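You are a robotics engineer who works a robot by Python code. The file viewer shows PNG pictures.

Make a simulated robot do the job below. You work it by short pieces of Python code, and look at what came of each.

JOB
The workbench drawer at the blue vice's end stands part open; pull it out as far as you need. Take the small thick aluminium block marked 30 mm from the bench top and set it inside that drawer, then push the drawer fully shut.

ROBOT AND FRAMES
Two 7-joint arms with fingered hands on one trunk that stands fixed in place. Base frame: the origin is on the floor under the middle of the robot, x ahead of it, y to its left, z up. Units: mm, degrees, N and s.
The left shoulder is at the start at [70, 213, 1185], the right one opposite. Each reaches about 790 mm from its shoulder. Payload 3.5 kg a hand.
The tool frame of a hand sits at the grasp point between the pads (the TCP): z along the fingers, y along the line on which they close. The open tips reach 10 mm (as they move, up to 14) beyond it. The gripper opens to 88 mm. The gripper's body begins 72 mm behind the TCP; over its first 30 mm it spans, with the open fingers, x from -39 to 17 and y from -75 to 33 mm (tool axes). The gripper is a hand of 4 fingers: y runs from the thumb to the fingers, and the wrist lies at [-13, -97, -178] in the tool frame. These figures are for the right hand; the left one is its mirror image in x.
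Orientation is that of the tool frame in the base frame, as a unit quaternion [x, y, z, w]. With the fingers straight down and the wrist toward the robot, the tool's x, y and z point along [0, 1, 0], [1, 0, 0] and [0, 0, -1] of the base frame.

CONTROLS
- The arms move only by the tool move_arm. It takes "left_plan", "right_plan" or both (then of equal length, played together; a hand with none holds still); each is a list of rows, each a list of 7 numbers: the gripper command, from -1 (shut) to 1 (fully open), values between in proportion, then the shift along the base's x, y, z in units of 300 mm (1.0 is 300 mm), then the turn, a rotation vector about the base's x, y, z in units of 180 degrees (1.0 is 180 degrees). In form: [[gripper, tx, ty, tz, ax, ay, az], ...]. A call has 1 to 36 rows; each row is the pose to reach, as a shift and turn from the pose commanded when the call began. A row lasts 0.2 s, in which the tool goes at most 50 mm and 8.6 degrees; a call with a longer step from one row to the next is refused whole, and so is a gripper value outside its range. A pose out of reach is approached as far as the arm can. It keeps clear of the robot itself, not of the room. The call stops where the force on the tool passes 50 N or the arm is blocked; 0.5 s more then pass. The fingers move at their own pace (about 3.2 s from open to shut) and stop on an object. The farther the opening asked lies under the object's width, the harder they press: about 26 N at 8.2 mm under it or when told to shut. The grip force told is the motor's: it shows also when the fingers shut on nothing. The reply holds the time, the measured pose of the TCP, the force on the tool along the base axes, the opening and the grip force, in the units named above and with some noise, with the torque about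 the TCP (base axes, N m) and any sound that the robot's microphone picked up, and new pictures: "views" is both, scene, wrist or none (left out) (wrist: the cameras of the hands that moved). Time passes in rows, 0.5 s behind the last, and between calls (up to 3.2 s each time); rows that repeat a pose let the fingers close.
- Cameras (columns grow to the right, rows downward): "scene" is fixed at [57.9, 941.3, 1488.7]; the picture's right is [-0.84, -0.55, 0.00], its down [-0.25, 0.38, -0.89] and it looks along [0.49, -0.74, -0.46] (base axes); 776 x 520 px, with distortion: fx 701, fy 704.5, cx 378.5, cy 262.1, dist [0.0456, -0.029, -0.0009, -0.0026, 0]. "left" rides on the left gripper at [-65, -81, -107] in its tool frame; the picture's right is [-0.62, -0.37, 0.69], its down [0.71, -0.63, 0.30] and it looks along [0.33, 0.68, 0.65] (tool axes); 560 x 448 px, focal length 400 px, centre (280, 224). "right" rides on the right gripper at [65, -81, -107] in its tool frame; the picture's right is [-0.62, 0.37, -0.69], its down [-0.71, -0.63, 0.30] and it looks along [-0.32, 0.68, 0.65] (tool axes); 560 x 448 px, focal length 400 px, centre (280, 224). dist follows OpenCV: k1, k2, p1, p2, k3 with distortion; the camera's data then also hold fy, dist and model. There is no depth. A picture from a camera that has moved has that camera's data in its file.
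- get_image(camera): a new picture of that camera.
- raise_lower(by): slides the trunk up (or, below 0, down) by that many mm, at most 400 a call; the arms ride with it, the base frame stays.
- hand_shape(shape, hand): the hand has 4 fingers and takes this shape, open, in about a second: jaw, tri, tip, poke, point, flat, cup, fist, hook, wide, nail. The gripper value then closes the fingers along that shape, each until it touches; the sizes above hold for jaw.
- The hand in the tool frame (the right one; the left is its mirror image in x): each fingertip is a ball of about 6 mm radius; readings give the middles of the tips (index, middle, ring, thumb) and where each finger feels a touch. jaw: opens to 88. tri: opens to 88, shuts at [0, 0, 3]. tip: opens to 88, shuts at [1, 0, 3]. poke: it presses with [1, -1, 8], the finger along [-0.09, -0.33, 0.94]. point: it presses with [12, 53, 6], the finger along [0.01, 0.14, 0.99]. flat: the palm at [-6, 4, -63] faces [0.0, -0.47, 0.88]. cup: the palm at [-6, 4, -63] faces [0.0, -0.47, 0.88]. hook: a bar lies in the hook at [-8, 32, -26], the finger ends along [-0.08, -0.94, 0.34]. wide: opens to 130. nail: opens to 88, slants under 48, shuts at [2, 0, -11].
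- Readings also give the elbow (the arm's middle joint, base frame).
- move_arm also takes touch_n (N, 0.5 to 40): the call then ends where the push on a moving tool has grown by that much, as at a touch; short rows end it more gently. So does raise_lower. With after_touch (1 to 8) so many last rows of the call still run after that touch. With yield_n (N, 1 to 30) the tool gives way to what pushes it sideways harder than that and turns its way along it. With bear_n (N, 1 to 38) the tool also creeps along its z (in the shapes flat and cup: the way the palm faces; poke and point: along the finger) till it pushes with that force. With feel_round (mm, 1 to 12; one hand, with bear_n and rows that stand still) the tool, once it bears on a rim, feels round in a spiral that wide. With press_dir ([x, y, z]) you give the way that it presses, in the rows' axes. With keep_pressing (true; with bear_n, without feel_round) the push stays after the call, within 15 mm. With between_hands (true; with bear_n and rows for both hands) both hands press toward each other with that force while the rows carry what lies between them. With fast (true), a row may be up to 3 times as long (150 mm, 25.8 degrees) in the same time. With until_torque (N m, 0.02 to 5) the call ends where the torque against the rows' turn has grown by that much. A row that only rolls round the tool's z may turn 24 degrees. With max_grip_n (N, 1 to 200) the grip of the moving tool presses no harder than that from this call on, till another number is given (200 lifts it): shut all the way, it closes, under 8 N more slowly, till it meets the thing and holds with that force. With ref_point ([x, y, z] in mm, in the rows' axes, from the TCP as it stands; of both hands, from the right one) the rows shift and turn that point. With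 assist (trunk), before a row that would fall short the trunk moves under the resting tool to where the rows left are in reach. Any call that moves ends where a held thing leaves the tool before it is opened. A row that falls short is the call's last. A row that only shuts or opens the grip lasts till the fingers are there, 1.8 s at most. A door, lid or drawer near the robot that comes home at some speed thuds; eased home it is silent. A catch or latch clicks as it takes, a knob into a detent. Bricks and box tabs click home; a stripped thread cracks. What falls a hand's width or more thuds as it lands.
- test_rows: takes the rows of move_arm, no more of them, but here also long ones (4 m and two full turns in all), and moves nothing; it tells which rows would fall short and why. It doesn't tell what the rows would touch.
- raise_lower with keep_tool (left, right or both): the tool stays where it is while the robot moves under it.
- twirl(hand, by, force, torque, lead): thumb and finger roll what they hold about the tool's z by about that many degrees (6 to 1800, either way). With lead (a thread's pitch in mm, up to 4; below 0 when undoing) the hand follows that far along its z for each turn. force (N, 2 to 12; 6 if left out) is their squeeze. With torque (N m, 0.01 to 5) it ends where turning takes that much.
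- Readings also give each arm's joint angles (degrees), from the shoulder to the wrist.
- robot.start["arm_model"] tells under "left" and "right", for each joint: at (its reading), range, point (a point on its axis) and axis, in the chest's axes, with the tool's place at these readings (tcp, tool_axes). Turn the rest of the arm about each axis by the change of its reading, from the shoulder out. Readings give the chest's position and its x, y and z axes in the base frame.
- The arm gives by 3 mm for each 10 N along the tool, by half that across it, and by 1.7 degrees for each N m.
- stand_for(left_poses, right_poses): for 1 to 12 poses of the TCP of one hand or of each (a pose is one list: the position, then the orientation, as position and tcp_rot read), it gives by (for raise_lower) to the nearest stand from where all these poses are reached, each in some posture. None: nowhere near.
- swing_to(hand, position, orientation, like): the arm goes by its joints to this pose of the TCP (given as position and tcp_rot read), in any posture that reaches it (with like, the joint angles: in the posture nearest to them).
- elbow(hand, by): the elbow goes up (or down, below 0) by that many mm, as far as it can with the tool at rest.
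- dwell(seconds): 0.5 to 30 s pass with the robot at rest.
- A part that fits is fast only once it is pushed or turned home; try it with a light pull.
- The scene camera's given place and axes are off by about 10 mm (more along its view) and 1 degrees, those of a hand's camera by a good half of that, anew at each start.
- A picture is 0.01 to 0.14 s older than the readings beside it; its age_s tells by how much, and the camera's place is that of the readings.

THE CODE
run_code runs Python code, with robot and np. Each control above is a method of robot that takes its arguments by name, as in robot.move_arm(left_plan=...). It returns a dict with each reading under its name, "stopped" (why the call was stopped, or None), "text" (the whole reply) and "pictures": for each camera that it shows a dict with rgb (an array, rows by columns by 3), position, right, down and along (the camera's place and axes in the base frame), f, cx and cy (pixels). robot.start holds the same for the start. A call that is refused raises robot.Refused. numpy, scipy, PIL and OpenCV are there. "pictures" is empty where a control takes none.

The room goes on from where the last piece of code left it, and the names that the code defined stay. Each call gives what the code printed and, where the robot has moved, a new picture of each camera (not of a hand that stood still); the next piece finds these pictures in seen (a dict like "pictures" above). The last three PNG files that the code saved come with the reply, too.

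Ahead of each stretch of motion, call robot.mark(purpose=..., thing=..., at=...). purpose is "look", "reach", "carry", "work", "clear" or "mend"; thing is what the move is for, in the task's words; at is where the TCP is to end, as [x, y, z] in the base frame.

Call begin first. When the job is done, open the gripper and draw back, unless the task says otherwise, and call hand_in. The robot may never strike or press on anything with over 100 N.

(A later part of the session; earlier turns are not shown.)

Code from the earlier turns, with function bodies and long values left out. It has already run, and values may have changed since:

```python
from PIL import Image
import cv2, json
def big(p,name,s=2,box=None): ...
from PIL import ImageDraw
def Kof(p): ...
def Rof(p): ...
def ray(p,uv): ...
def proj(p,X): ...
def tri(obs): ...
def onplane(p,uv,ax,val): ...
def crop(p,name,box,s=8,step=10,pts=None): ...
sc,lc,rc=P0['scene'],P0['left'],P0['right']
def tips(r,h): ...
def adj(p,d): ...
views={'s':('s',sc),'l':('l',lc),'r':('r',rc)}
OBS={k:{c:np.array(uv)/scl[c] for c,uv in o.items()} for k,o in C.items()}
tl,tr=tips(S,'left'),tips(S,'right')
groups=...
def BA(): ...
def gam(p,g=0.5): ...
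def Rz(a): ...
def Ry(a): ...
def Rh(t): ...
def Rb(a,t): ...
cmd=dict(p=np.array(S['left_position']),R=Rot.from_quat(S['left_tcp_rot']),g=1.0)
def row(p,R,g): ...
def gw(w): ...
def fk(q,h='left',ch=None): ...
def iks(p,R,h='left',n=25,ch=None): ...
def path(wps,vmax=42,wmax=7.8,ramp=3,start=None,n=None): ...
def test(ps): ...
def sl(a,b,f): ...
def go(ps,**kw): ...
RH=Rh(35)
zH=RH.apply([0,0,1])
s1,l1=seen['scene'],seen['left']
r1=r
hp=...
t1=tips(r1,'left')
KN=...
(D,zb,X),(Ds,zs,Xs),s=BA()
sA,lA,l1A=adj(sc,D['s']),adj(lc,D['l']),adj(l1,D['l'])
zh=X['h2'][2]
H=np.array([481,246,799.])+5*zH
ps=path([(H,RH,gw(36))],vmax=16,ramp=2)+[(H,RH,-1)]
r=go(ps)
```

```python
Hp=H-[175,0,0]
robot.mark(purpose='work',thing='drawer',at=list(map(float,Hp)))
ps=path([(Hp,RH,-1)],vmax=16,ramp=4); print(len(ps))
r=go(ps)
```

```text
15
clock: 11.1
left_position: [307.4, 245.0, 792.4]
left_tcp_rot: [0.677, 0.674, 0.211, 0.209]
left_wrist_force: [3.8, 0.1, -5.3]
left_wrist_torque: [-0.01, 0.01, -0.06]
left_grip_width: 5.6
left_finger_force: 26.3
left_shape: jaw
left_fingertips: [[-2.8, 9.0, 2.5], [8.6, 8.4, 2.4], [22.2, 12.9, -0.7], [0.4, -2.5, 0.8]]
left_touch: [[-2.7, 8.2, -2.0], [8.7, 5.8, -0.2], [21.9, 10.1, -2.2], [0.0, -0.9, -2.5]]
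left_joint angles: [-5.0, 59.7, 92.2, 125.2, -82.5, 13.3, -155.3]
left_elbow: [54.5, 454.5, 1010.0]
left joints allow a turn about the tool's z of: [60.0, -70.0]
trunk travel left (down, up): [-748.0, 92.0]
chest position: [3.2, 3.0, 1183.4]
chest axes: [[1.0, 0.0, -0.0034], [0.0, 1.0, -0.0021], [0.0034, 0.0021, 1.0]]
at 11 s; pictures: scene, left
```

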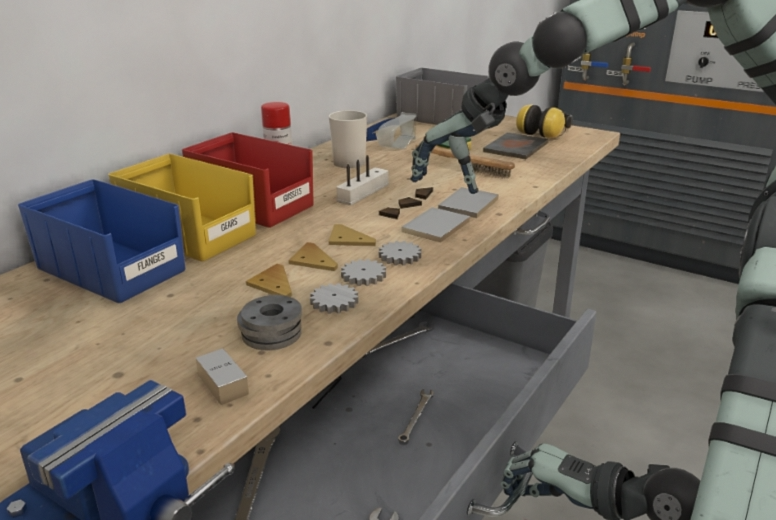

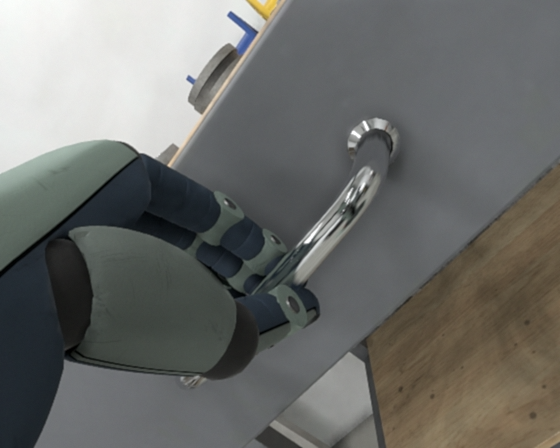

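```python
s2=seen['scene']; s2A=adj(s2,D['s'])
print('floor spot',tri([(sA,(337,403.5)),(lA,(1570/3,373/3))]))
print('spanner',tri([(sA,(283,457)),(lA,(1326/3,640/3))]))
def topview(p,z,name,xr=(330,780),yr=(-160,640),s=1.5,g=.6):
    ys=np.arange(yr[1],yr[0],-1/s); xs=np.arange(xr[1],xr[0],-1/s); YY,XX=np.meshgrid(ys,xs)
    uv=proj(p,np.c_[XX.ravel(),YY.ravel(),np.full(XX.size,z)]).reshape(*XX.shape,2).astype(np.float32)-.5
    im=Image.fromarray(cv2.remap(gam(p,g)['rgb'].astype(np.uint8),uv[...,0],uv[...,1],cv2.INTER_CUBIC)); d=ImageDraw.Draw(im)
    for x in range(-(-xr[0]//50)*50,xr[1],50):
        for y in range(-(-yr[0]//50)*50,yr[1],50):
            u,v=(yr[1]-y)*s,(xr[1]-x)*s; d.ellipse([u-1,v-1,u+1,v+1],fill=(255,0,0))
            if x%100==0 and y%100==0: d.text((u+3,v),f'{x},{y}',fill=(255,0,0))
    im.save(name)
topview(s2A,748,'a.png')
crop(gam(s2),'b.png',(200,270,620,520),3,20)
print('front corner',onplane(s2A,(596,312),2,856))
B=np.mean([X[k] for k in ['blkA','blkB','blkC','blkD']],axis=0); dl=X['blkA']+X['blkB']-X['blkC']-X['blkD']; aB=np.degrees(np.arctan2(dl[1],dl[0])); print(B,aB)
RB=Rb(aB,22); zB=RB.apply([0,0,1]); lB=Rz(aB).apply([1,0,0])
G=np.array([B[0],B[1],919])+3*lB
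pre=G-55*zB
ps=[(Hp,RH,gw(34))]+path([(Hp-26*zH,RH,gw(34)),([305,305,880],RH,gw(40)),([480,365,955],sl(RH,RB,.45),gw(60)),(pre,RB,gw(74))],start=(Hp,RH,gw(34)))
print(len(ps),test(ps+[(G,RB,0)]))
for w in ps: print(w[0], w[0]+w[1].apply([9,28,3]), w[0]+w[1].apply([0,-28,3]), w[0]+w[1].apply([-65,-81,-107]))
```

```text
floor spot (array([656. , 195.5, 748.1]), [array([0.2, 0.1]), array([-0.3, -0.1])])
spanner (array([642.1, 344.5, 754. ]), [array([0.4, 0.3]), array([-0.4, -0.3])])
front corner [ 348.8 -138.7  856. ]
[686.2 400.3 931.3] -21.698469510897226
17 left hand would fall short: row 6, 7, 8 (row 6: joint 4 at its end (1 is at the shoulder); short by 11.0 mm and 1.0 degrees; another posture of the arm reaches the last pose; with assist the robot looks for a place from which the rows are in reach)
left fingertips at the last pose, as now bent (base frame): [[693.0, 407.0, 919.0], [684.0, 410.0, 915.0], [673.0, 419.0, 913.0], [687.0, 396.0, 919.0]]
[308.9 246.  794.9] [333.5 255.  808.5] [287.7 246.  776.4] [181.1 181.  836.1]
[301.9 246.  802.5] [326.5 255.  816.1] [280.7 246.  784. ] [174.1 181.  843.7]
[294.  246.6 820.7] [318.7 255.6 834.3] [272.8 246.6 802.1] [166.3 181.6 861.8]
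[296.3 264.4 845.4] [321.  273.4 859. ] [275.1 264.4 826.9] [168.6 199.4 886.6]
[302.1 295.9 871.4] [326.7 304.9 885. ] [280.9 295.9 852.9] [174.4 230.9 912.6]
[320.4 319.6 898.5] [344.9 329.5 911.7] [299.1 318.7 880.2] [194.8 251.9 941.9]
[353.8 333.6 918.2] [377.7 346.2 930.2] [332.2 329.9 900.5] [235.3 258.3 968.6]
[390.9 344.  933.1] [413.7 359.7 943.4] [369.3 337.  916.4] [282.  260.9 992.1]
[429.4 353.  944.7] [450.6 371.7 953.1] [408.2 342.5 929.3] [ 331.9  263.3 1013.2]
[468.  361.9 953.1] [487.3 383.4 959.5] [447.7 348.2 939.3] [ 382.8  267.6 1031.2]
[506.6 372.  958.5] [523.6 395.9 962.6] [487.6 355.2 946.4] [ 434.5  275.2 1045.9]
[544.4 381.5 962.8] [558.8 407.2 964.6] [526.9 361.9 952.6] [ 485.7  284.1 1059.3]
[581.2 389.9 966.2] [592.7 417.1 965.7] [565.7 367.9 958. ] [ 536.3  294.2 1071.4]
[617.2 397.4 968.6] [625.7 425.6 965.8] [604.  373.3 962.5] [ 586.   305.4 1081.7]
[643.7 402.4 969.6] [649.8 431.  965.1] [632.4 377.  965.2] [ 622.6  314.5 1088.2]
[661.2 405.4 970. ] [665.6 434.1 964.3] [651.2 379.3 966.6] [ 646.7  320.8 1091.9]
[669.8 406.8 970. ] [673.5 435.5 963.8] [660.5 380.4 967.2] [ 658.6  324.1 1093.6]
at 11 s; pictures: scene, a.png, b.png
```

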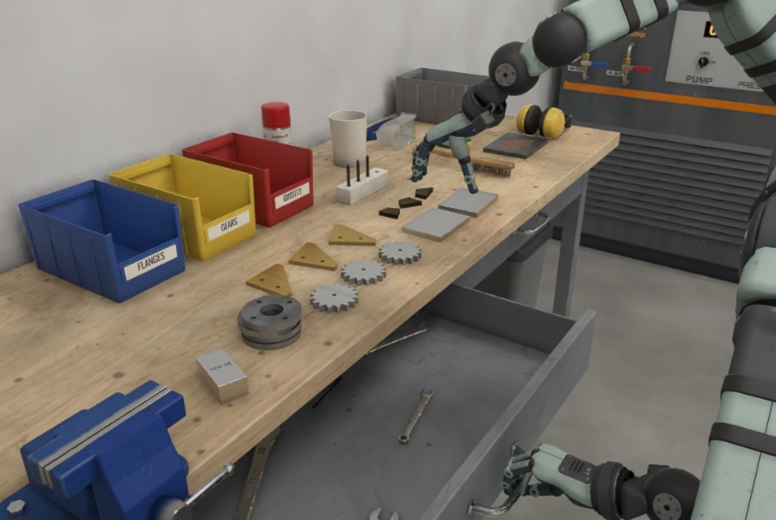

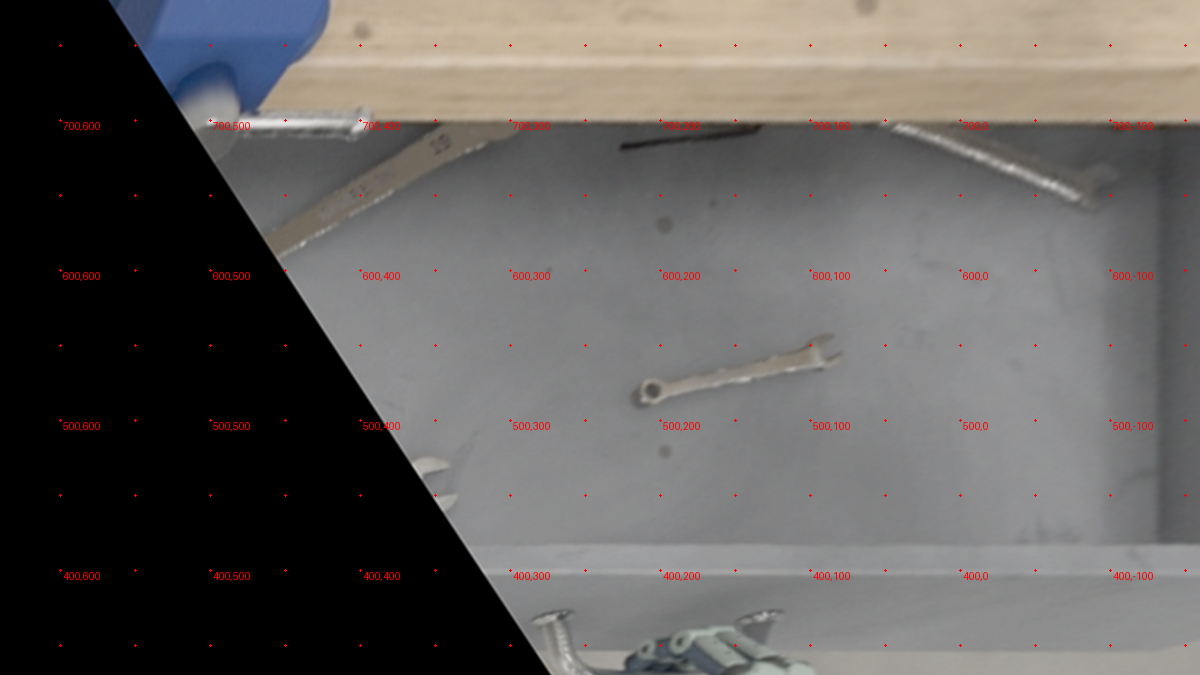

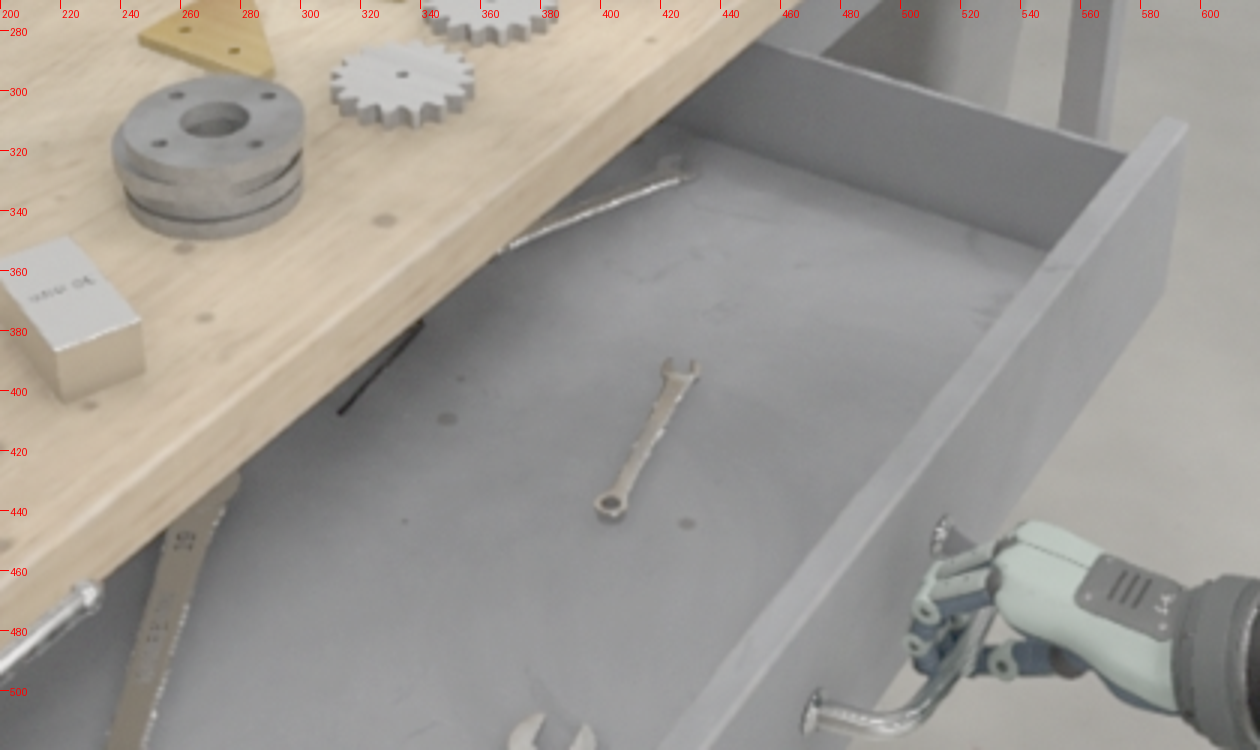

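```python
ps=[(Hp,RH,gw(34))]+path([(Hp-26*zH,RH,gw(34)),([298,305,866],Rh(39),gw(38)),([365,345,903],sl(Rh(42),RB,.12),gw(44)),([490,372,945],sl(RH,RB,.5),gw(58)),(pre,RB,gw(74))],start=(Hp,RH,gw(34)))
t=test(ps+[(G,RB,0)]); print(len(ps),t)
for w in ps:
    h=(w[2]+1)*22+7; print(w[0], w[0]+w[1].apply([9,h,3]), w[0]+w[1].apply([0,-h,3]))
if t.startswith('every'):
    robot.mark(purpose='clear',thing='drawer handle',at=list(map(float,Hp)))
    r=go(ps[:1])
    if r['left_grip_width']>28:
        robot.mark(purpose='reach',thing='aluminium block marked 30 mm',at=list(map(float,G)))
        r=go(ps[1:])
```

```text
18 every row is in reach
left fingertips at the last pose, as now bent (base frame): [[693.0, 407.0, 919.0], [684.0, 410.0, 915.0], [673.0, 419.0, 913.0], [687.0, 396.0, 919.0]]
[308.9 246.  794.9] [330.2 255.  806.2] [290.9 246.  778.7]
[302.3 246.  802.3] [323.6 255.  813.6] [284.3 246.  786. ]
[294.  246.4 819.4] [315.4 255.4 830.8] [275.9 246.4 803.1]
[294.8 266.2 840.7] [316.6 275.2 853.2] [276.7 266.2 823.4]
[297.3 299.6 861.8] [319.2 308.6 875.6] [279.1 299.6 843.3]
[316.8 324.4 882.9] [339.5 334.4 897.6] [297.6 323.4 863.4]
[350.3 339.8 897.1] [373.2 351.9 912.1] [330.3 336.7 876.9]
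[385.3 351.1 911.5] [408.7 366.2 926.5] [364.1 344.9 890.8]
[416.6 358.3 923.7] [440.6 377.1 937.2] [393.6 348.2 903.8]
[443.9 363.4 933. ] [468.2 385.7 944.3] [419.5 349.4 914.7]
[472.1 368.5 940.9] [496.  394.3 949.7] [446.9 350.3 924.5]
[504.9 375.  948. ] [527.7 404.6 954.4] [479.8 352.3 933.6]
[539.8 382.  954.6] [560.8 415.3 958.4] [515.6 354.8 942.3]
[575.7 389.1 960.4] [594.2 425.7 961.5] [553.1 357.4 950.6]
[612.6 396.1 965.2] [628.  435.9 963.4] [592.4 360.4 958.1]
[641.  401.5 968. ] [653.6 443.2 964. ] [623.  362.8 963. ]
[660.2 405.  969.4] [670.8 448.  964. ] [644.  364.6 965.9]
[669.8 406.8 970. ] [679.4 450.4 963.8] [654.6 365.5 967.2]
clock: 14.9
left_position: [308.8, 245.7, 787.3]
left_tcp_rot: [0.673, 0.675, 0.212, 0.215]
left_wrist_force: [0.2, 0.3, 0.2]
left_mean force: [0.46, 0.16, -2.06]
left_wrist_torque: [0.02, -0.05, -0.02]
left_grip_width: 34.7
left_finger_force: 0.0
left_shape: jaw
left_fingertips: [[-5.2, 22.1, 3.0], [10.4, 23.1, 3.4], [23.1, 23.4, 0.2], [0.8, -23.8, 2.2]]
left_joint angles: [-4.5, 58.8, 91.9, 123.1, -82.6, 13.0, -153.5]
left_elbow: [56.0, 448.4, 1005.5]
left joints allow a turn about the tool's z of: [60.0, -80.0]
trunk travel left (down, up): [-747.0, 93.0]
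chest position: [2.8, 1.9, 1183.0]
chest axes: [[1.0, 0.0, -0.002], [0.0, 1.0, -0.0015], [0.002, 0.0015, 1.0]]
clock: 19.7
left_position: [669.1, 407.8, 971.5]
left_tcp_rot: [0.182, 0.965, -0.034, 0.188]
left_wrist_force: [-0.1, 0.9, -0.2]
left_wrist_torque: [0.0, 0.0, 0.02]
left_grip_width: 73.2
left_finger_force: 0.0
left_shape: jaw
left_fingertips: [[-5.3, 42.3, 3.6], [9.7, 42.1, 3.4], [23.1, 44.2, 0.6], [-0.8, -43.7, 1.5]]
left_joint angles: [79.7, 42.2, 116.8, 58.2, 69.8, 49.8, -17.2]
left_elbow: [300.9, 393.9, 1151.6]
left joints allow a turn about the tool's z of: [120.0, -40.0]
trunk travel left (down, up): [-747.0, 93.0]
chest position: [3.2, 1.1, 1182.8]
chest axes: [[1.0, 0.0, -0.0038], [0.0, 1.0, -0.0016], [0.0038, 0.0016, 1.0]]
at 20 s; pictures: scene, left
```

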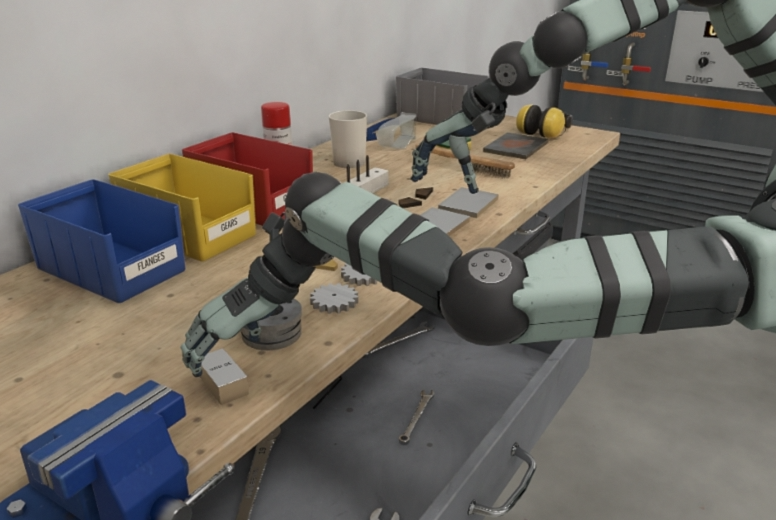

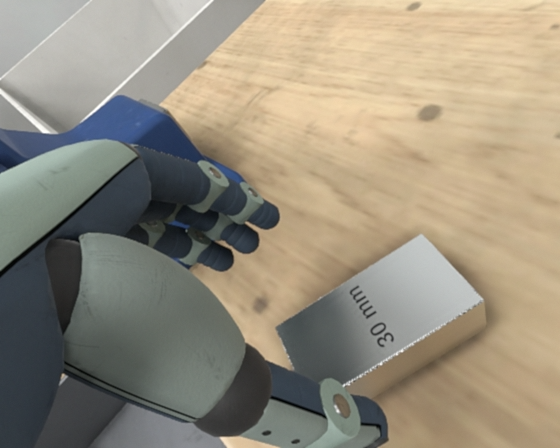

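```python
l2=seen['left']; s3=seen['scene']; l2A=adj(l2,D['l'])
for k,uv in [('blkA',(422,235)),('blkB',(484,300)),('blkD',(276.5,327)),('k4',(429.5,113)),('k5',(261,304))]:
    print(k,X[k],onplane(l2A,uv,2,X[k][2])); OBS[k]['l2']=np.array(uv,float)
views['l2']=('l',l2)
(D,zb,X),(Ds,zs,Xs),s=BA(); print(D,zb,zs,s.cost)
for n in ['h1','h2','blkA','blkB','blkC','blkD']: print(n,X[n],Xs[n])
B=np.mean([X[k] for k in ['blkA','blkB','blkC','blkD']],axis=0); dl=X['blkA']+X['blkB']-X['blkC']-X['blkD']; aB=np.degrees(np.arctan2(dl[1],dl[0])); print(B,aB)
sA,lA=adj(sc,D['s']),adj(lc,D['l'])
print('floor spot',tri([(sA,(337,403.5)),(lA,(1570/3,373/3))]))
crop(l2,'a.png',(240,200,520,448),4,20,pts=proj(adj(l2,D['l']),[X[k] for k in ['blkA','blkB','blkC','blkD']]))
```

```text
blkA [730.8 403.4 931.4] [729.6 402.7 931.4]
blkB [715.  368.  931.2] [715.7 366.7 931.2]
blkD [656.6 433.  931.4] [657.  431.9 931.4]
k4 [825.9 462.9 901.4] [824.4 463.8 901.4]
k5 [661.8 469.9 901.3] [661.2 469.8 901.3]
{'s': array([ 1.9, -2.4, 24.4, -0.5,  1.1, -0.2]), 'l': array([-1.3,  3. ,  5.2, -0.1, -0. , -0.1]), 'r': array([ 0.6,  1.8, -2.4,  0.4,  0.2, -0.1])} 900.9932616761802 0.9972183988581096 22.185264997860344
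h1 [523.2 317.3 799.3] [0.9 0.5 0.6]
h2 [523.5 188.3 799.5] [1.4 0.7 0.7]
blkA [729.9 403.  931. ] [0.9 0.7 1.1]
blkB [716.  367.1 930.5] [0.8 0.7 1.2]
blkC [642.2 396.6 930.8] [1.  0.8 1.1]
blkD [657.  432.4 930.9] [0.6 0.6 1. ]
[686.3 399.8 930.8] -21.898385556360424
floor spot (array([655.7, 195.1, 747.8]), [array([0.2, 0.1]), array([-0.3, -0.1])])
at 20 s; pictures: a.png
```

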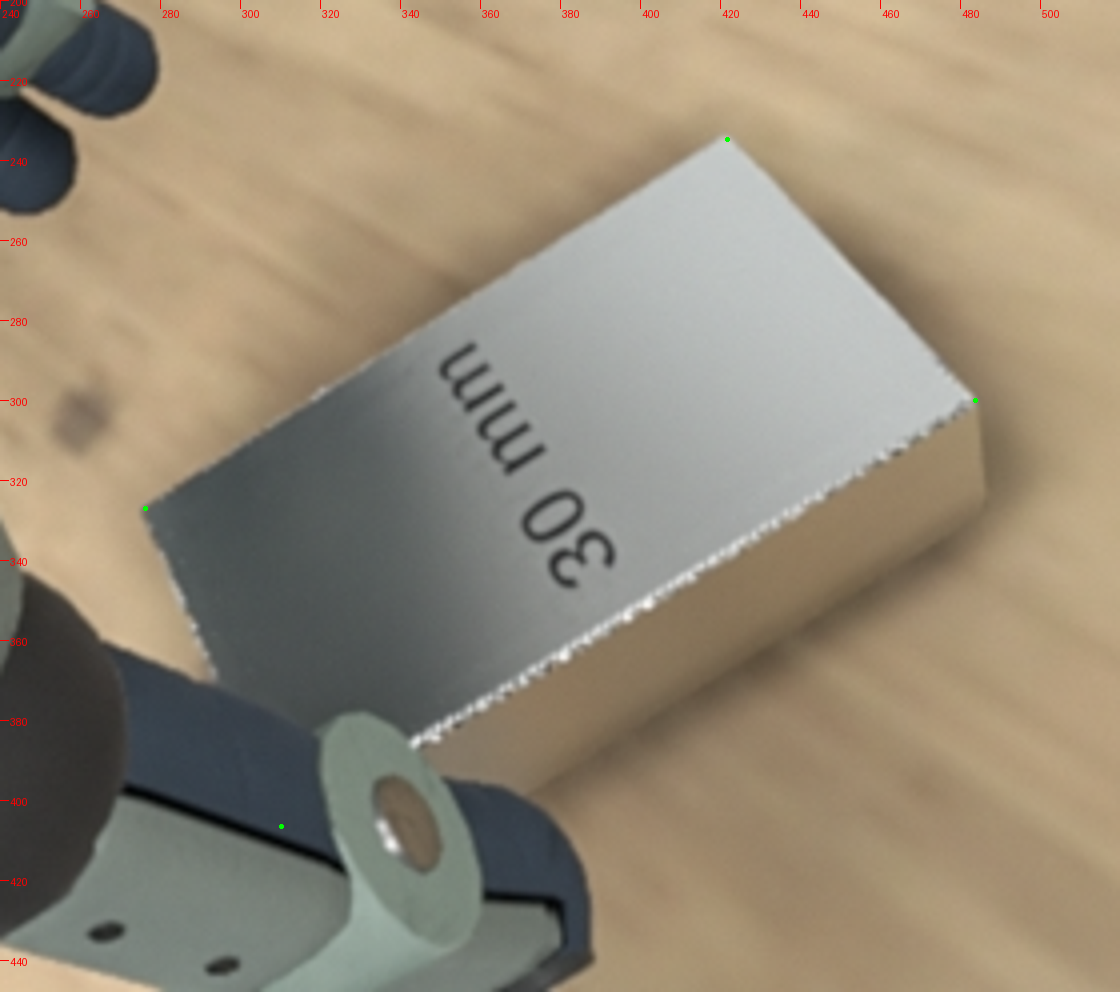

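```python
RB=Rb(aB,22); lB=Rz(aB).apply([1,0,0])
G=np.array([B[0],B[1],919.5])+2*lB
robot.mark(purpose='reach',thing='aluminium block marked 30 mm',at=list(map(float,G)))
ps=path([(G,RB,gw(62))],vmax=18,ramp=2)+[(G,RB,-1)]
r=go(ps); rG=r
for a in (-60,-75,-90):
    RP=Rb(a,22); PL=np.array([520,283,766.5])
    ps=path([(G+[-2,0,35],RB,-1),([600,345,975],sl(RB,RP,.55),-1),([524,287,935],RP,-1),(PL+[0,0,110],RP,-1),(PL+[0,0,25],RP,-1)],vmax=32)
    print(a,len(ps),test(ps+[(PL,RP,0),([500,290,880],RP,0),([400,335,903],sl(RP,Rh(42),.75),0),([298,305,866],Rh(39),0),(Hp-26*zH,RH,0),(Hp,RH,0),(H+[110,0,0],RH,0)]))
```

```text
clock: 23.5
left_position: [686.3, 398.3, 919.9]
left_tcp_rot: [0.186, 0.964, -0.035, 0.186]
left_wrist_force: [-0.5, -0.2, 0.5]
left_wrist_torque: [-0.02, -0.01, 0.01]
left_grip_width: 29.4
left_finger_force: 26.2
left_shape: jaw
left_fingertips: [[-6.8, 22.5, 3.8], [10.2, 22.9, 2.9], [22.9, 23.1, 0.0], [0.3, -24.3, 4.0]]
left_touch: [[-7.3, 19.0, 4.4], [10.4, 18.6, 3.1], [22.2, 19.7, -0.1], [0.4, -20.7, 3.2]]
left_joint angles: [76.4, 38.4, 111.4, 51.7, 57.9, 46.7, -22.3]
left_elbow: [314.1, 374.8, 1133.9]
left joints allow a turn about the tool's z of: [110.0, -30.0]
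trunk travel left (down, up): [-747.0, 93.0]
chest position: [3.3, 1.1, 1182.8]
chest axes: [[1.0, 0.0, -0.0038], [0.0, 1.0, -0.0016], [0.0038, 0.0016, 1.0]]
-60 16 every row is in reach
left fingertips at the last pose, as now bent (base frame): [[613.0, 239.0, 805.0], [613.0, 256.0, 807.0], [611.0, 269.0, 809.0], [575.0, 246.0, 780.0]]
-75 16 every row is in reach
left fingertips at the last pose, as now bent (base frame): [[613.0, 239.0, 805.0], [613.0, 256.0, 807.0], [611.0, 269.0, 809.0], [575.0, 246.0, 780.0]]
-90 18 every row is in reach
left fingertips at the last pose, as now bent (base frame): [[613.0, 239.0, 805.0], [613.0, 256.0, 807.0], [611.0, 269.0, 809.0], [575.0, 246.0, 780.0]]
at 23 s; pictures: scene, left
```

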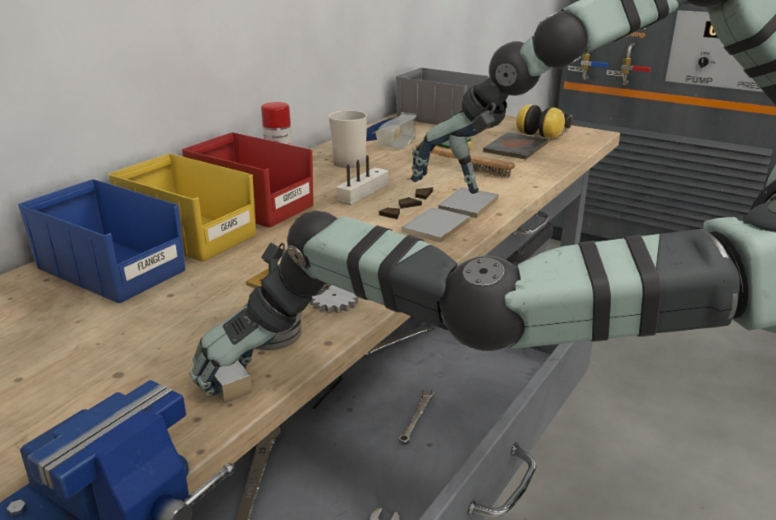

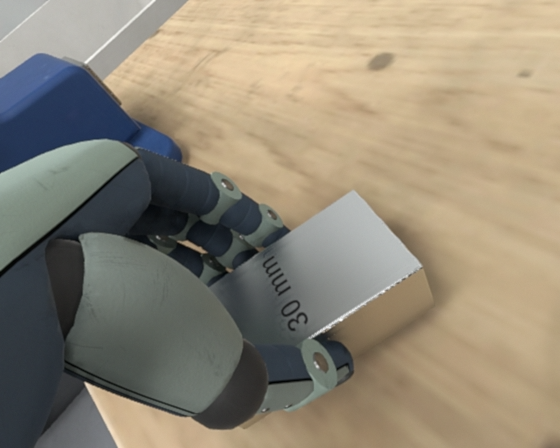

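```python
RP=Rb(-70,22); PL=np.array([522,285,766.5])
ps=path([(G+[-2,0,32],RB,-1),([600,345,970],sl(RB,RP,.55),-1),([526,288,935],RP,-1),(PL+[0,0,110],RP,-1),(PL+[0,0,16],RP,-1)],vmax=32)
t=test(ps); print(t)
if t.startswith('every'):
    robot.mark(purpose='carry',thing='aluminium block marked 30 mm',at=list(map(float,PL)))
    r=go(ps)
```

```text
every row is in reach
left fingertips at the last pose, as now bent (base frame): [[544.0, 285.0, 782.0], [539.0, 301.0, 777.0], [535.0, 313.0, 775.0], [498.0, 276.0, 781.0]]
clock: 27.1
left_position: [519.0, 283.4, 782.6]
left_tcp_rot: [0.563, 0.805, -0.109, 0.154]
left_wrist_force: [-0.6, 0.9, -2.6]
left_wrist_torque: [-0.01, -0.02, 0.0]
left_grip_width: 27.1
left_finger_force: 25.7
left_shape: jaw
left_fingertips: [[-3.1, 21.8, 4.0], [9.6, 22.6, 3.2], [23.0, 22.2, -0.3], [0.3, -24.3, 4.0]]
left_touch: [[-2.5, 19.0, 3.6], [8.8, 18.8, 3.1], [23.5, 18.5, 0.0], [0.7, -20.8, 3.2]]
left_joint angles: [46.5, 64.4, 104.0, 100.1, 20.4, 30.9, -55.1]
left_elbow: [186.9, 464.8, 1084.8]
left joints allow a turn about the tool's z of: [160.0, -110.0]
trunk travel left (down, up): [-747.0, 93.0]
chest position: [2.8, 1.5, 1183.3]
chest axes: [[1.0, 0.0, -0.0034], [0.0, 1.0, -0.0019], [0.0034, 0.0019, 1.0]]
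at 27 s; pictures: scene, left
```

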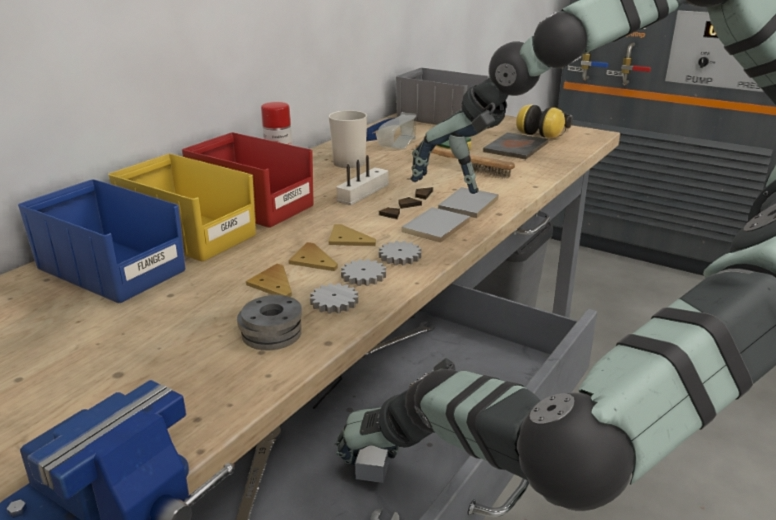

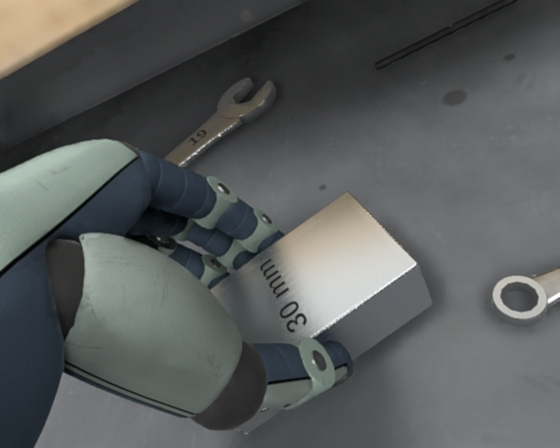

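```python
ps=[(PL+[0,0,dz],RP,-1) for dz in (12,8,5,3,1,-1,-3,-5,-7)]
r=go(ps,touch_n=3)
```

```text
clock: 29.2
left_position: [520.5, 285.5, 768.2]
left_tcp_rot: [0.563, 0.805, -0.108, 0.154]
left_wrist_force: [-0.3, 0.5, -1.3]
left_wrist_torque: [0.0, -0.04, 0.01]
left_grip_width: 27.3
left_finger_force: 25.6
left_shape: jaw
left_fingertips: [[-3.1, 21.8, 4.0], [9.7, 21.7, 2.6], [23.0, 22.2, -0.3], [0.7, -25.1, 3.6]]
left_touch: [[-3.4, 18.3, 3.1], [8.8, 17.4, 2.4], [22.7, 18.2, -0.4], [0.8, -21.4, 2.8]]
left_joint angles: [45.9, 63.0, 102.4, 97.5, 17.5, 30.1, -56.7]
left_elbow: [189.8, 461.2, 1079.6]
left joints allow a turn about the tool's z of: [130.0, -110.0]
trunk travel left (down, up): [-747.0, 93.0]
chest position: [4.5, 1.4, 1184.1]
chest axes: [[1.0, 0.0, -0.0033], [0.0, 1.0, -0.0019], [0.0033, 0.0019, 1.0]]
stopped in row 8 (left hand): the force on the tool changed by as much as was asked; the commanded pose now lies on the row's line, as far along as the tool got
at 29 s; pictures: scene, left
```

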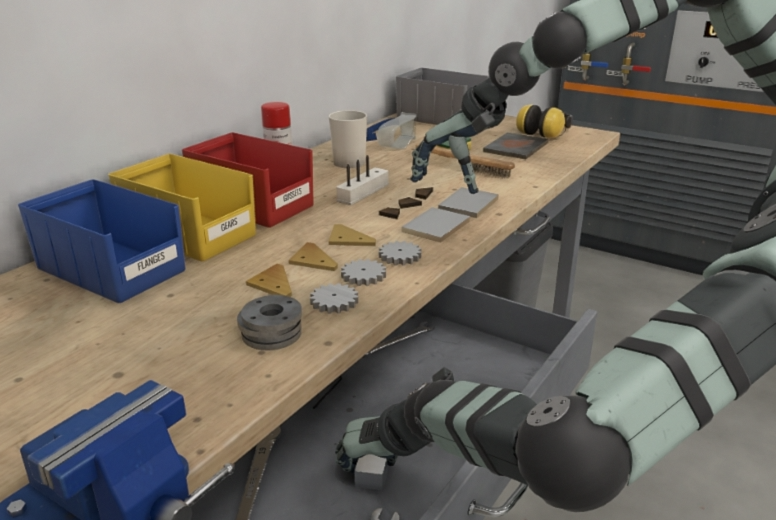

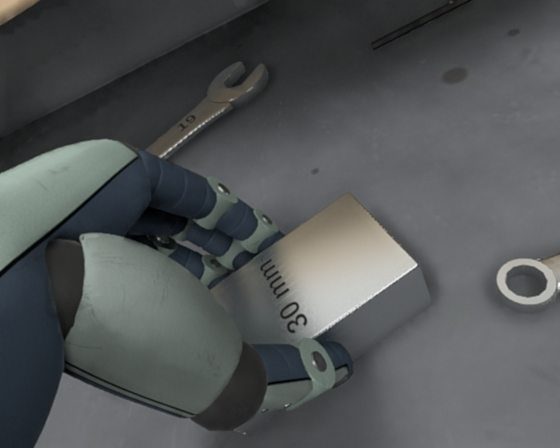

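```python
p0,R0=cmd['p'].copy(),cmd['R']
ps=[(p0,R0,gw(58))]+path([(p0+[-2,2,40],R0,gw(58)),([490,300,875],sl(RP,Rh(42),.2),gw(52)),([385,340,903],sl(RP,Rh(42),.85),gw(42)),([298,305,868],Rh(39),gw(36)),(Hp-30*zH,RH,gw(36))],start=(p0,R0,gw(58)),vmax=36)
t=test(ps+[(Hp,RH,0),(H+[110,0,0],RH,0)]); print(len(ps),t)
for w in ps:
    h=(w[2]+1)*22+7; print(w[0], w[0]+w[1].apply([9,h,3]), w[0]+w[1].apply([0,-h,3]), w[0]+w[1].apply([-65,-81,-107]))
if t.startswith('every'):
    robot.mark(purpose='clear',thing='aluminium block marked 30 mm',at=list(map(float,p0)))
    r=go(ps[:1])
    if r['left_grip_width']>50 and not r['stopped']:
        robot.mark(purpose='reach',thing='drawer handle',at=list(map(float,Hp)))
        r=go(ps[1:])
```

```text
17 every row is in reach
left fingertips at the last pose, as now bent (base frame): [[614.0, 243.0, 804.0], [613.0, 256.0, 806.0], [612.0, 269.0, 807.0], [575.0, 246.0, 778.0]]
[520.5 285.5 768.2] [551.8 304.7 762.1] [487.1 272.1 765.4] [451.6 238.1 891.7]
[520.4 285.7 776.8] [551.7 304.8 770.6] [487.  272.3 774. ] [451.5 238.3 900.3]
[519.6 286.5 793.9] [550.9 305.6 787.8] [486.2 273.1 791.1] [450.7 239.1 917.4]
[516.8 288.5 819.3] [547.8 307.5 813.4] [483.8 275.4 816.4] [447.3 240.9 942.3]
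[506.1 293.3 851.5] [536.4 311.6 847.7] [474.3 281.2 846.5] [429.8 242.5 969.1]
[487.1 301.3 876.9] [516.7 318.4 876.8] [457.  290.8 868.6] [399.3 245.5 983.7]
[466.8 311.6 887.3] [495.5 327.5 891.1] [438.6 303.1 875.5] [367.  251.2 980.1]
[446.5 322.  894.2] [474.2 336.5 901.8] [420.3 315.4 879.4] [336.2 258.2 971.6]
[423.5 332.  899.5] [449.7 344.8 910.3] [399.7 327.5 882.2] [304.3 266.2 960.3]
[392.6 339.6 902.9] [416.9 350.7 916.2] [371.4 337.3 883.9] [266.7 273.4 947.6]
[358.9 336.4 899.2] [382.1 346.5 913. ] [339.2 335.1 880.3] [230.9 270.4 937.7]
[327.8 326.4 889. ] [350.2 336.  902.8] [309.  325.8 870.3] [198.6 260.6 923.7]
[301.7 310.9 873.6] [323.3 320.  887.2] [283.9 310.8 855.3] [171.6 245.6 905.9]
[294.2 286.1 851.6] [315.7 294.9 864.7] [276.4 286.2 833.8] [164.1 221.5 885.5]
[292.3 266.1 835.5] [314.1 275.  848.1] [274.  266.2 818.1] [163.2 201.4 872.6]
[291.7 252.7 824.8] [313.8 261.7 836.9] [273.1 252.8 807.8] [163.5 187.8 864.6]
[291.7 246.  819.5] [313.9 255.  831.4] [272.9 246.  802.7] [163.9 181.  860.7]
clock: 30.9
left_position: [520.6, 283.5, 767.4]
left_tcp_rot: [0.563, 0.805, -0.108, 0.154]
left_wrist_force: [-0.3, -0.3, -0.8]
left_mean force: [-0.07, 0.19, -0.37]
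left_wrist_torque: [0.01, 0.0, 0.0]
left_grip_width: 59.9
left_finger_force: 0.0
left_shape: jaw
left_fingertips: [[-5.6, 34.7, 3.9], [9.1, 35.5, 3.0], [24.0, 35.5, 0.8], [0.2, -36.1, 2.7]]
left_joint angles: [45.9, 62.9, 102.4, 97.5, 17.6, 30.2, -56.6]
left_elbow: [188.4, 464.4, 1078.0]
left joints allow a turn about the tool's z of: [130.0, -110.0]
trunk travel left (down, up): [-747.0, 93.0]
chest position: [4.2, 1.2, 1184.2]
chest axes: [[1.0, 0.0, -0.003], [0.0, 1.0, -0.0017], [0.003, 0.0017, 1.0]]
clock: 35.6
left_position: [291.3, 243.4, 818.8]
left_tcp_rot: [0.674, 0.675, 0.212, 0.213]
left_wrist_force: [0.4, 0.2, 0.2]
left_wrist_torque: [-0.02, 0.0, 0.01]
left_grip_width: 37.1
left_finger_force: 0.1
left_shape: jaw
left_fingertips: [[-5.1, 24.1, 3.7], [8.3, 24.0, 3.1], [22.6, 25.7, -0.5], [0.4, -24.6, 2.4]]
left_joint angles: [-24.8, 60.3, 112.0, 132.9, -75.8, 8.1, -160.8]
left_elbow: [9.5, 456.7, 1025.8]
left joints allow a turn about the tool's z of: [50.0, -80.0]
trunk travel left (down, up): [-747.0, 93.0]
chest position: [2.7, 2.0, 1183.8]
chest axes: [[1.0, 0.0, -0.0018], [0.0, 1.0, -0.0015], [0.0018, 0.0015, 1.0]]
at 36 s; pictures: scene, left
```

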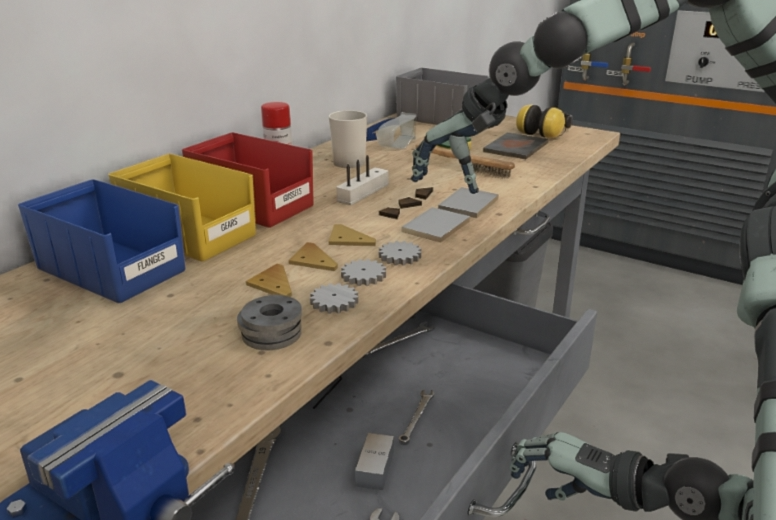

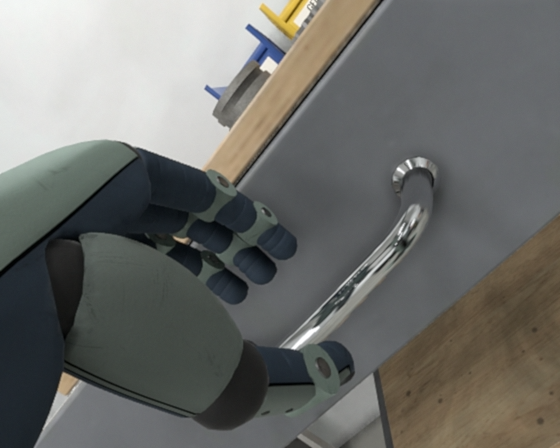

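```python
s4,l4=seen['scene'],seen['left']; l4A=adj(l4,D['l'])
print('foot now',onplane(l4A,(414.5,179),2,799.4),onplane(sA,(514,448),2,799.4))
crop(gam(s4,.7),'a.png',(440,160,620,310),7,10)
print('bench underside',onplane(adj(l1,D['l']),(330,95),0,597), onplane(adj(l1,D['l']),(398,0),0,597),onplane(sA,(420,311),0,597))
```

```text
foot now [342.  189.7 799.4] [347.3 187.3 799.4]
bench underside [597.  184.8 861.3] [597.  121.6 864.9] [597.   31.8 862.3]
at 36 s; pictures: a.png
```

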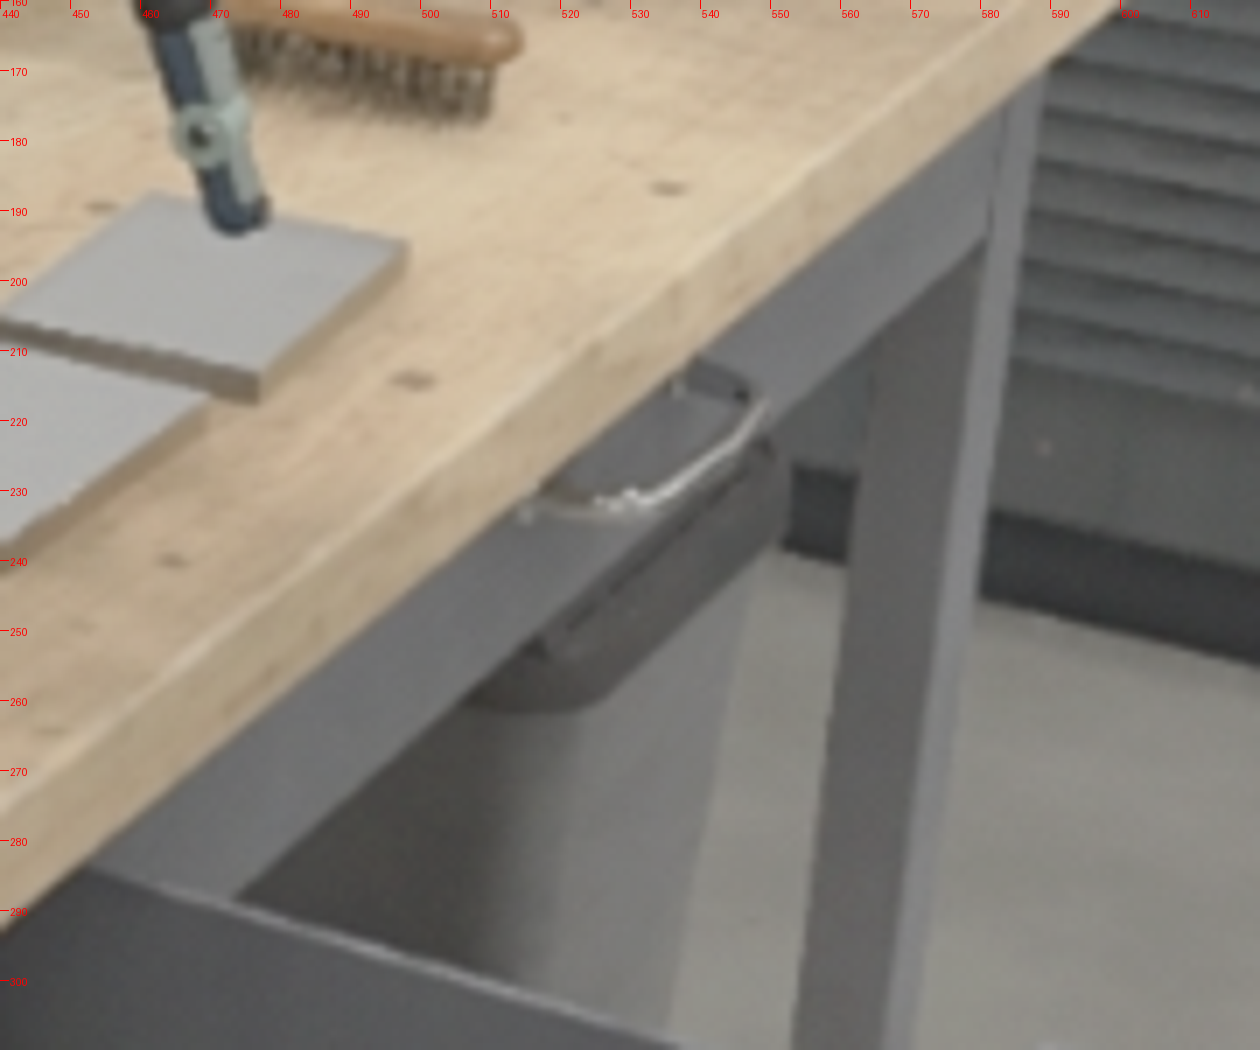

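```python
print(onplane(sA,(515.5,230.5),2,799.4),onplane(sA,(537.5,212),2,799.4))
print([onplane(sA,uv,0,523.4) for uv in [(363,479),(445,393),(497,339)]])
for uv in [(474,287.5),(505,260),(581,193.5)]: print(onplane(sA,uv,2,742))
crop(l4,'a.png',(200,130,480,420),4,20,pts=proj(l4A,[[348.5,188.3,799.4],[305,246,799.4],[306,230,799.4]]))
```

```text
[ 653.3 -493.3  799.4] [ 654.  -624.4  799.4]
[array([523.4, 307.6, 744.8]), array([523.4,  68. , 743.9]), array([ 523.4, -133.3,  742.2])]
[ 653.3 -289.9  742. ]
[ 653.8 -446.8  742. ]
[ 653.  -946.7  742. ]
at 36 s; pictures: a.png
```

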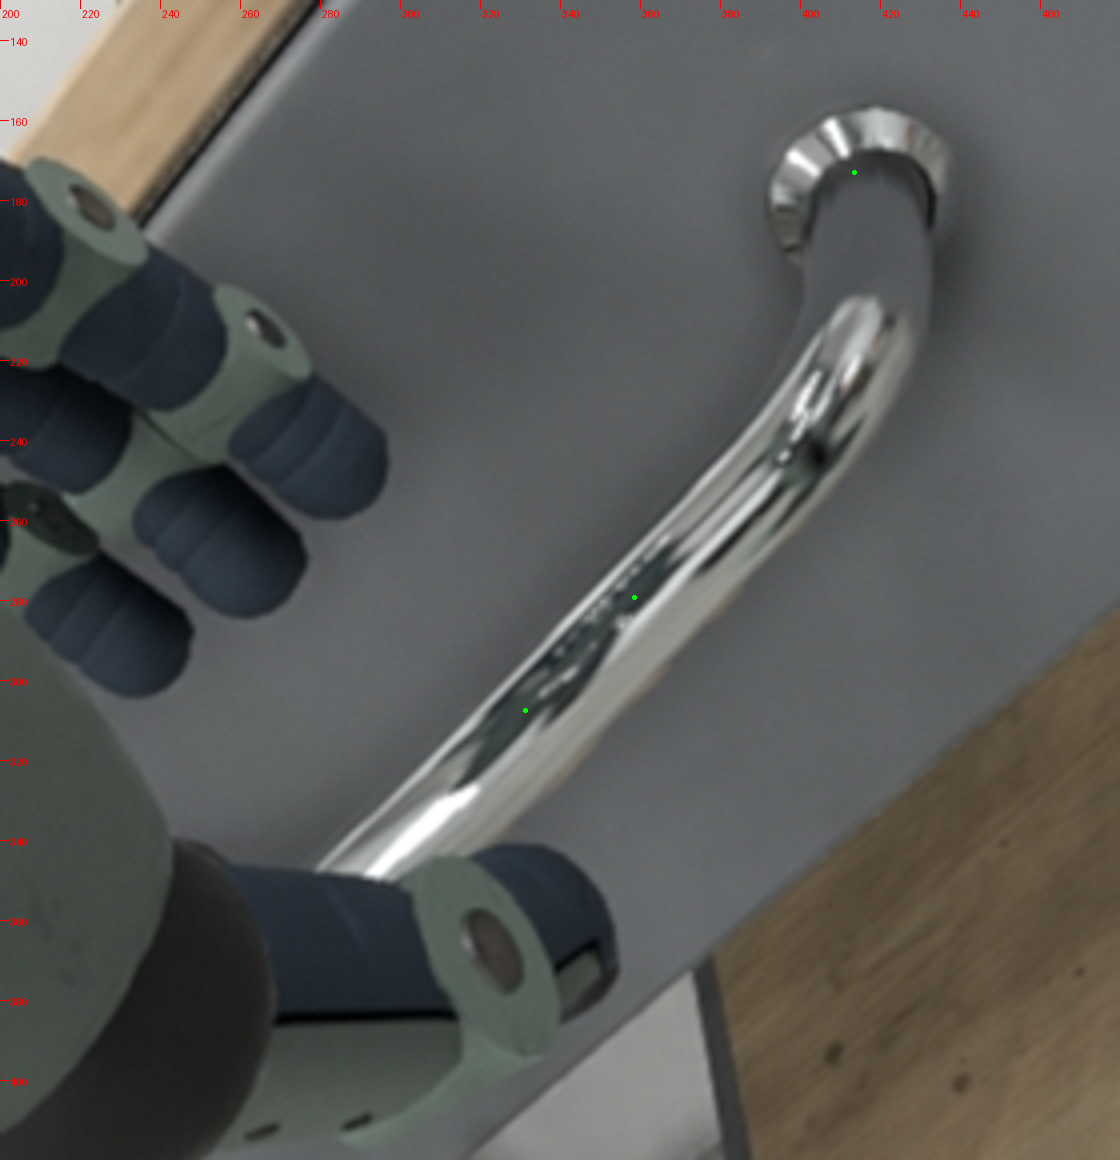

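```python
bar=np.array([306,246,798.])
for tt in (68,72,76):
    RC=Rh(tt); zC=RC.apply([0,0,1]); HC=bar+3*zC; Rm=Rh((35+tt)/2+5)
    ps=path([(bar-17*Rm.apply([0,0,1]),Rm,gw(34)),(HC,RC,gw(28))],vmax=16,ramp=2)
    print(tt,len(ps),test(ps+[(HC+[150,0,0],RC,-1),(HC+[290,0,0],RC,-1),(HC+[320,0,0],RC,-1),(HC+[200,0,0],RC,-1),([450,300,900],Rh(45),1)]))
```

```text
68 7 every row is in reach
left fingertips at the last pose, as now bent (base frame): [[469.0, 295.0, 915.0], [469.0, 309.0, 914.0], [468.0, 323.0, 917.0], [434.0, 300.0, 881.0]]
72 7 every row is in reach
left fingertips at the last pose, as now bent (base frame): [[469.0, 295.0, 915.0], [469.0, 309.0, 914.0], [468.0, 323.0, 917.0], [434.0, 300.0, 881.0]]
76 8 left hand would fall short: row 11 (row 11: joint 3 at its end (1 is at the shoulder); short by 14.0 mm and 0.0 degrees; another posture of the arm reaches the last pose; with assist the robot looks for a place from which the rows are in reach)
left fingertips at the last pose, as now bent (base frame): [[469.0, 295.0, 915.0], [469.0, 309.0, 914.0], [468.0, 323.0, 917.0], [434.0, 300.0, 881.0]]
at 36 s; pictures: scene
```

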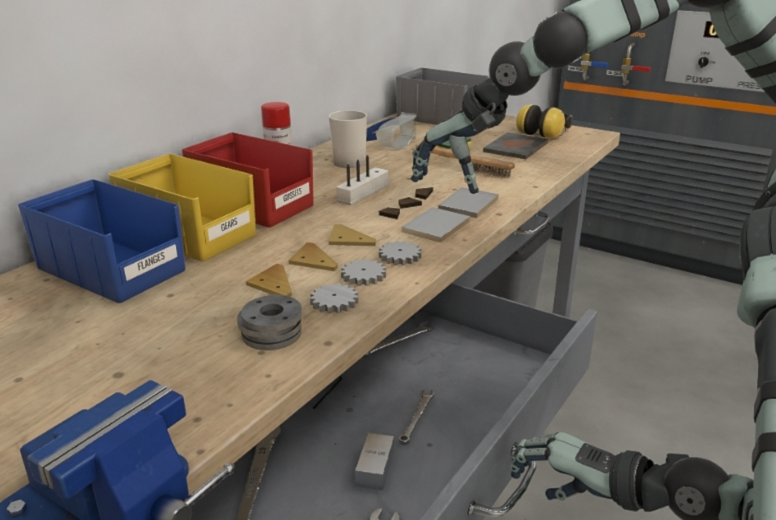

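```python
RC=Rh(72); zC=RC.apply([0,0,1]); HC=bar+3*zC; Rm=Rh(58)
ps=path([(bar-17*Rm.apply([0,0,1]),Rm,gw(34)),(HC,RC,gw(30))],vmax=16,ramp=2)+[(HC,RC,-1)]
robot.mark(purpose='reach',thing='drawer handle',at=list(map(float,HC)))
r=go(ps)
```

```text
clock: 39.3
left_position: [308.8, 246.7, 793.6]
left_tcp_rot: [0.574, 0.572, 0.412, 0.417]
left_wrist_force: [2.8, 1.1, -4.1]
left_wrist_torque: [0.0, -0.07, -0.02]
left_grip_width: 3.1
left_finger_force: 26.5
left_shape: jaw
left_fingertips: [[-6.3, 3.6, 1.1], [9.2, 1.8, 1.1], [23.2, 6.9, -1.8], [-1.2, -1.2, 0.5]]
left_touch: [[-6.1, 4.0, -3.7], -, [22.9, 4.9, -6.1], [-1.3, -1.8, -6.0]]
left_joint angles: [-27.4, 31.5, 132.1, 88.4, -77.5, -38.7, -136.3]
left_elbow: [-35.2, 347.5, 940.7]
left joints allow a turn about the tool's z of: [40.0, -160.0]
trunk travel left (down, up): [-747.0, 93.0]
chest position: [4.1, 2.4, 1183.1]
chest axes: [[1.0, 0.0, -0.0027], [0.0, 1.0, -0.0019], [0.0027, 0.0019, 1.0]]
at 39 s; pictures: scene, left
```

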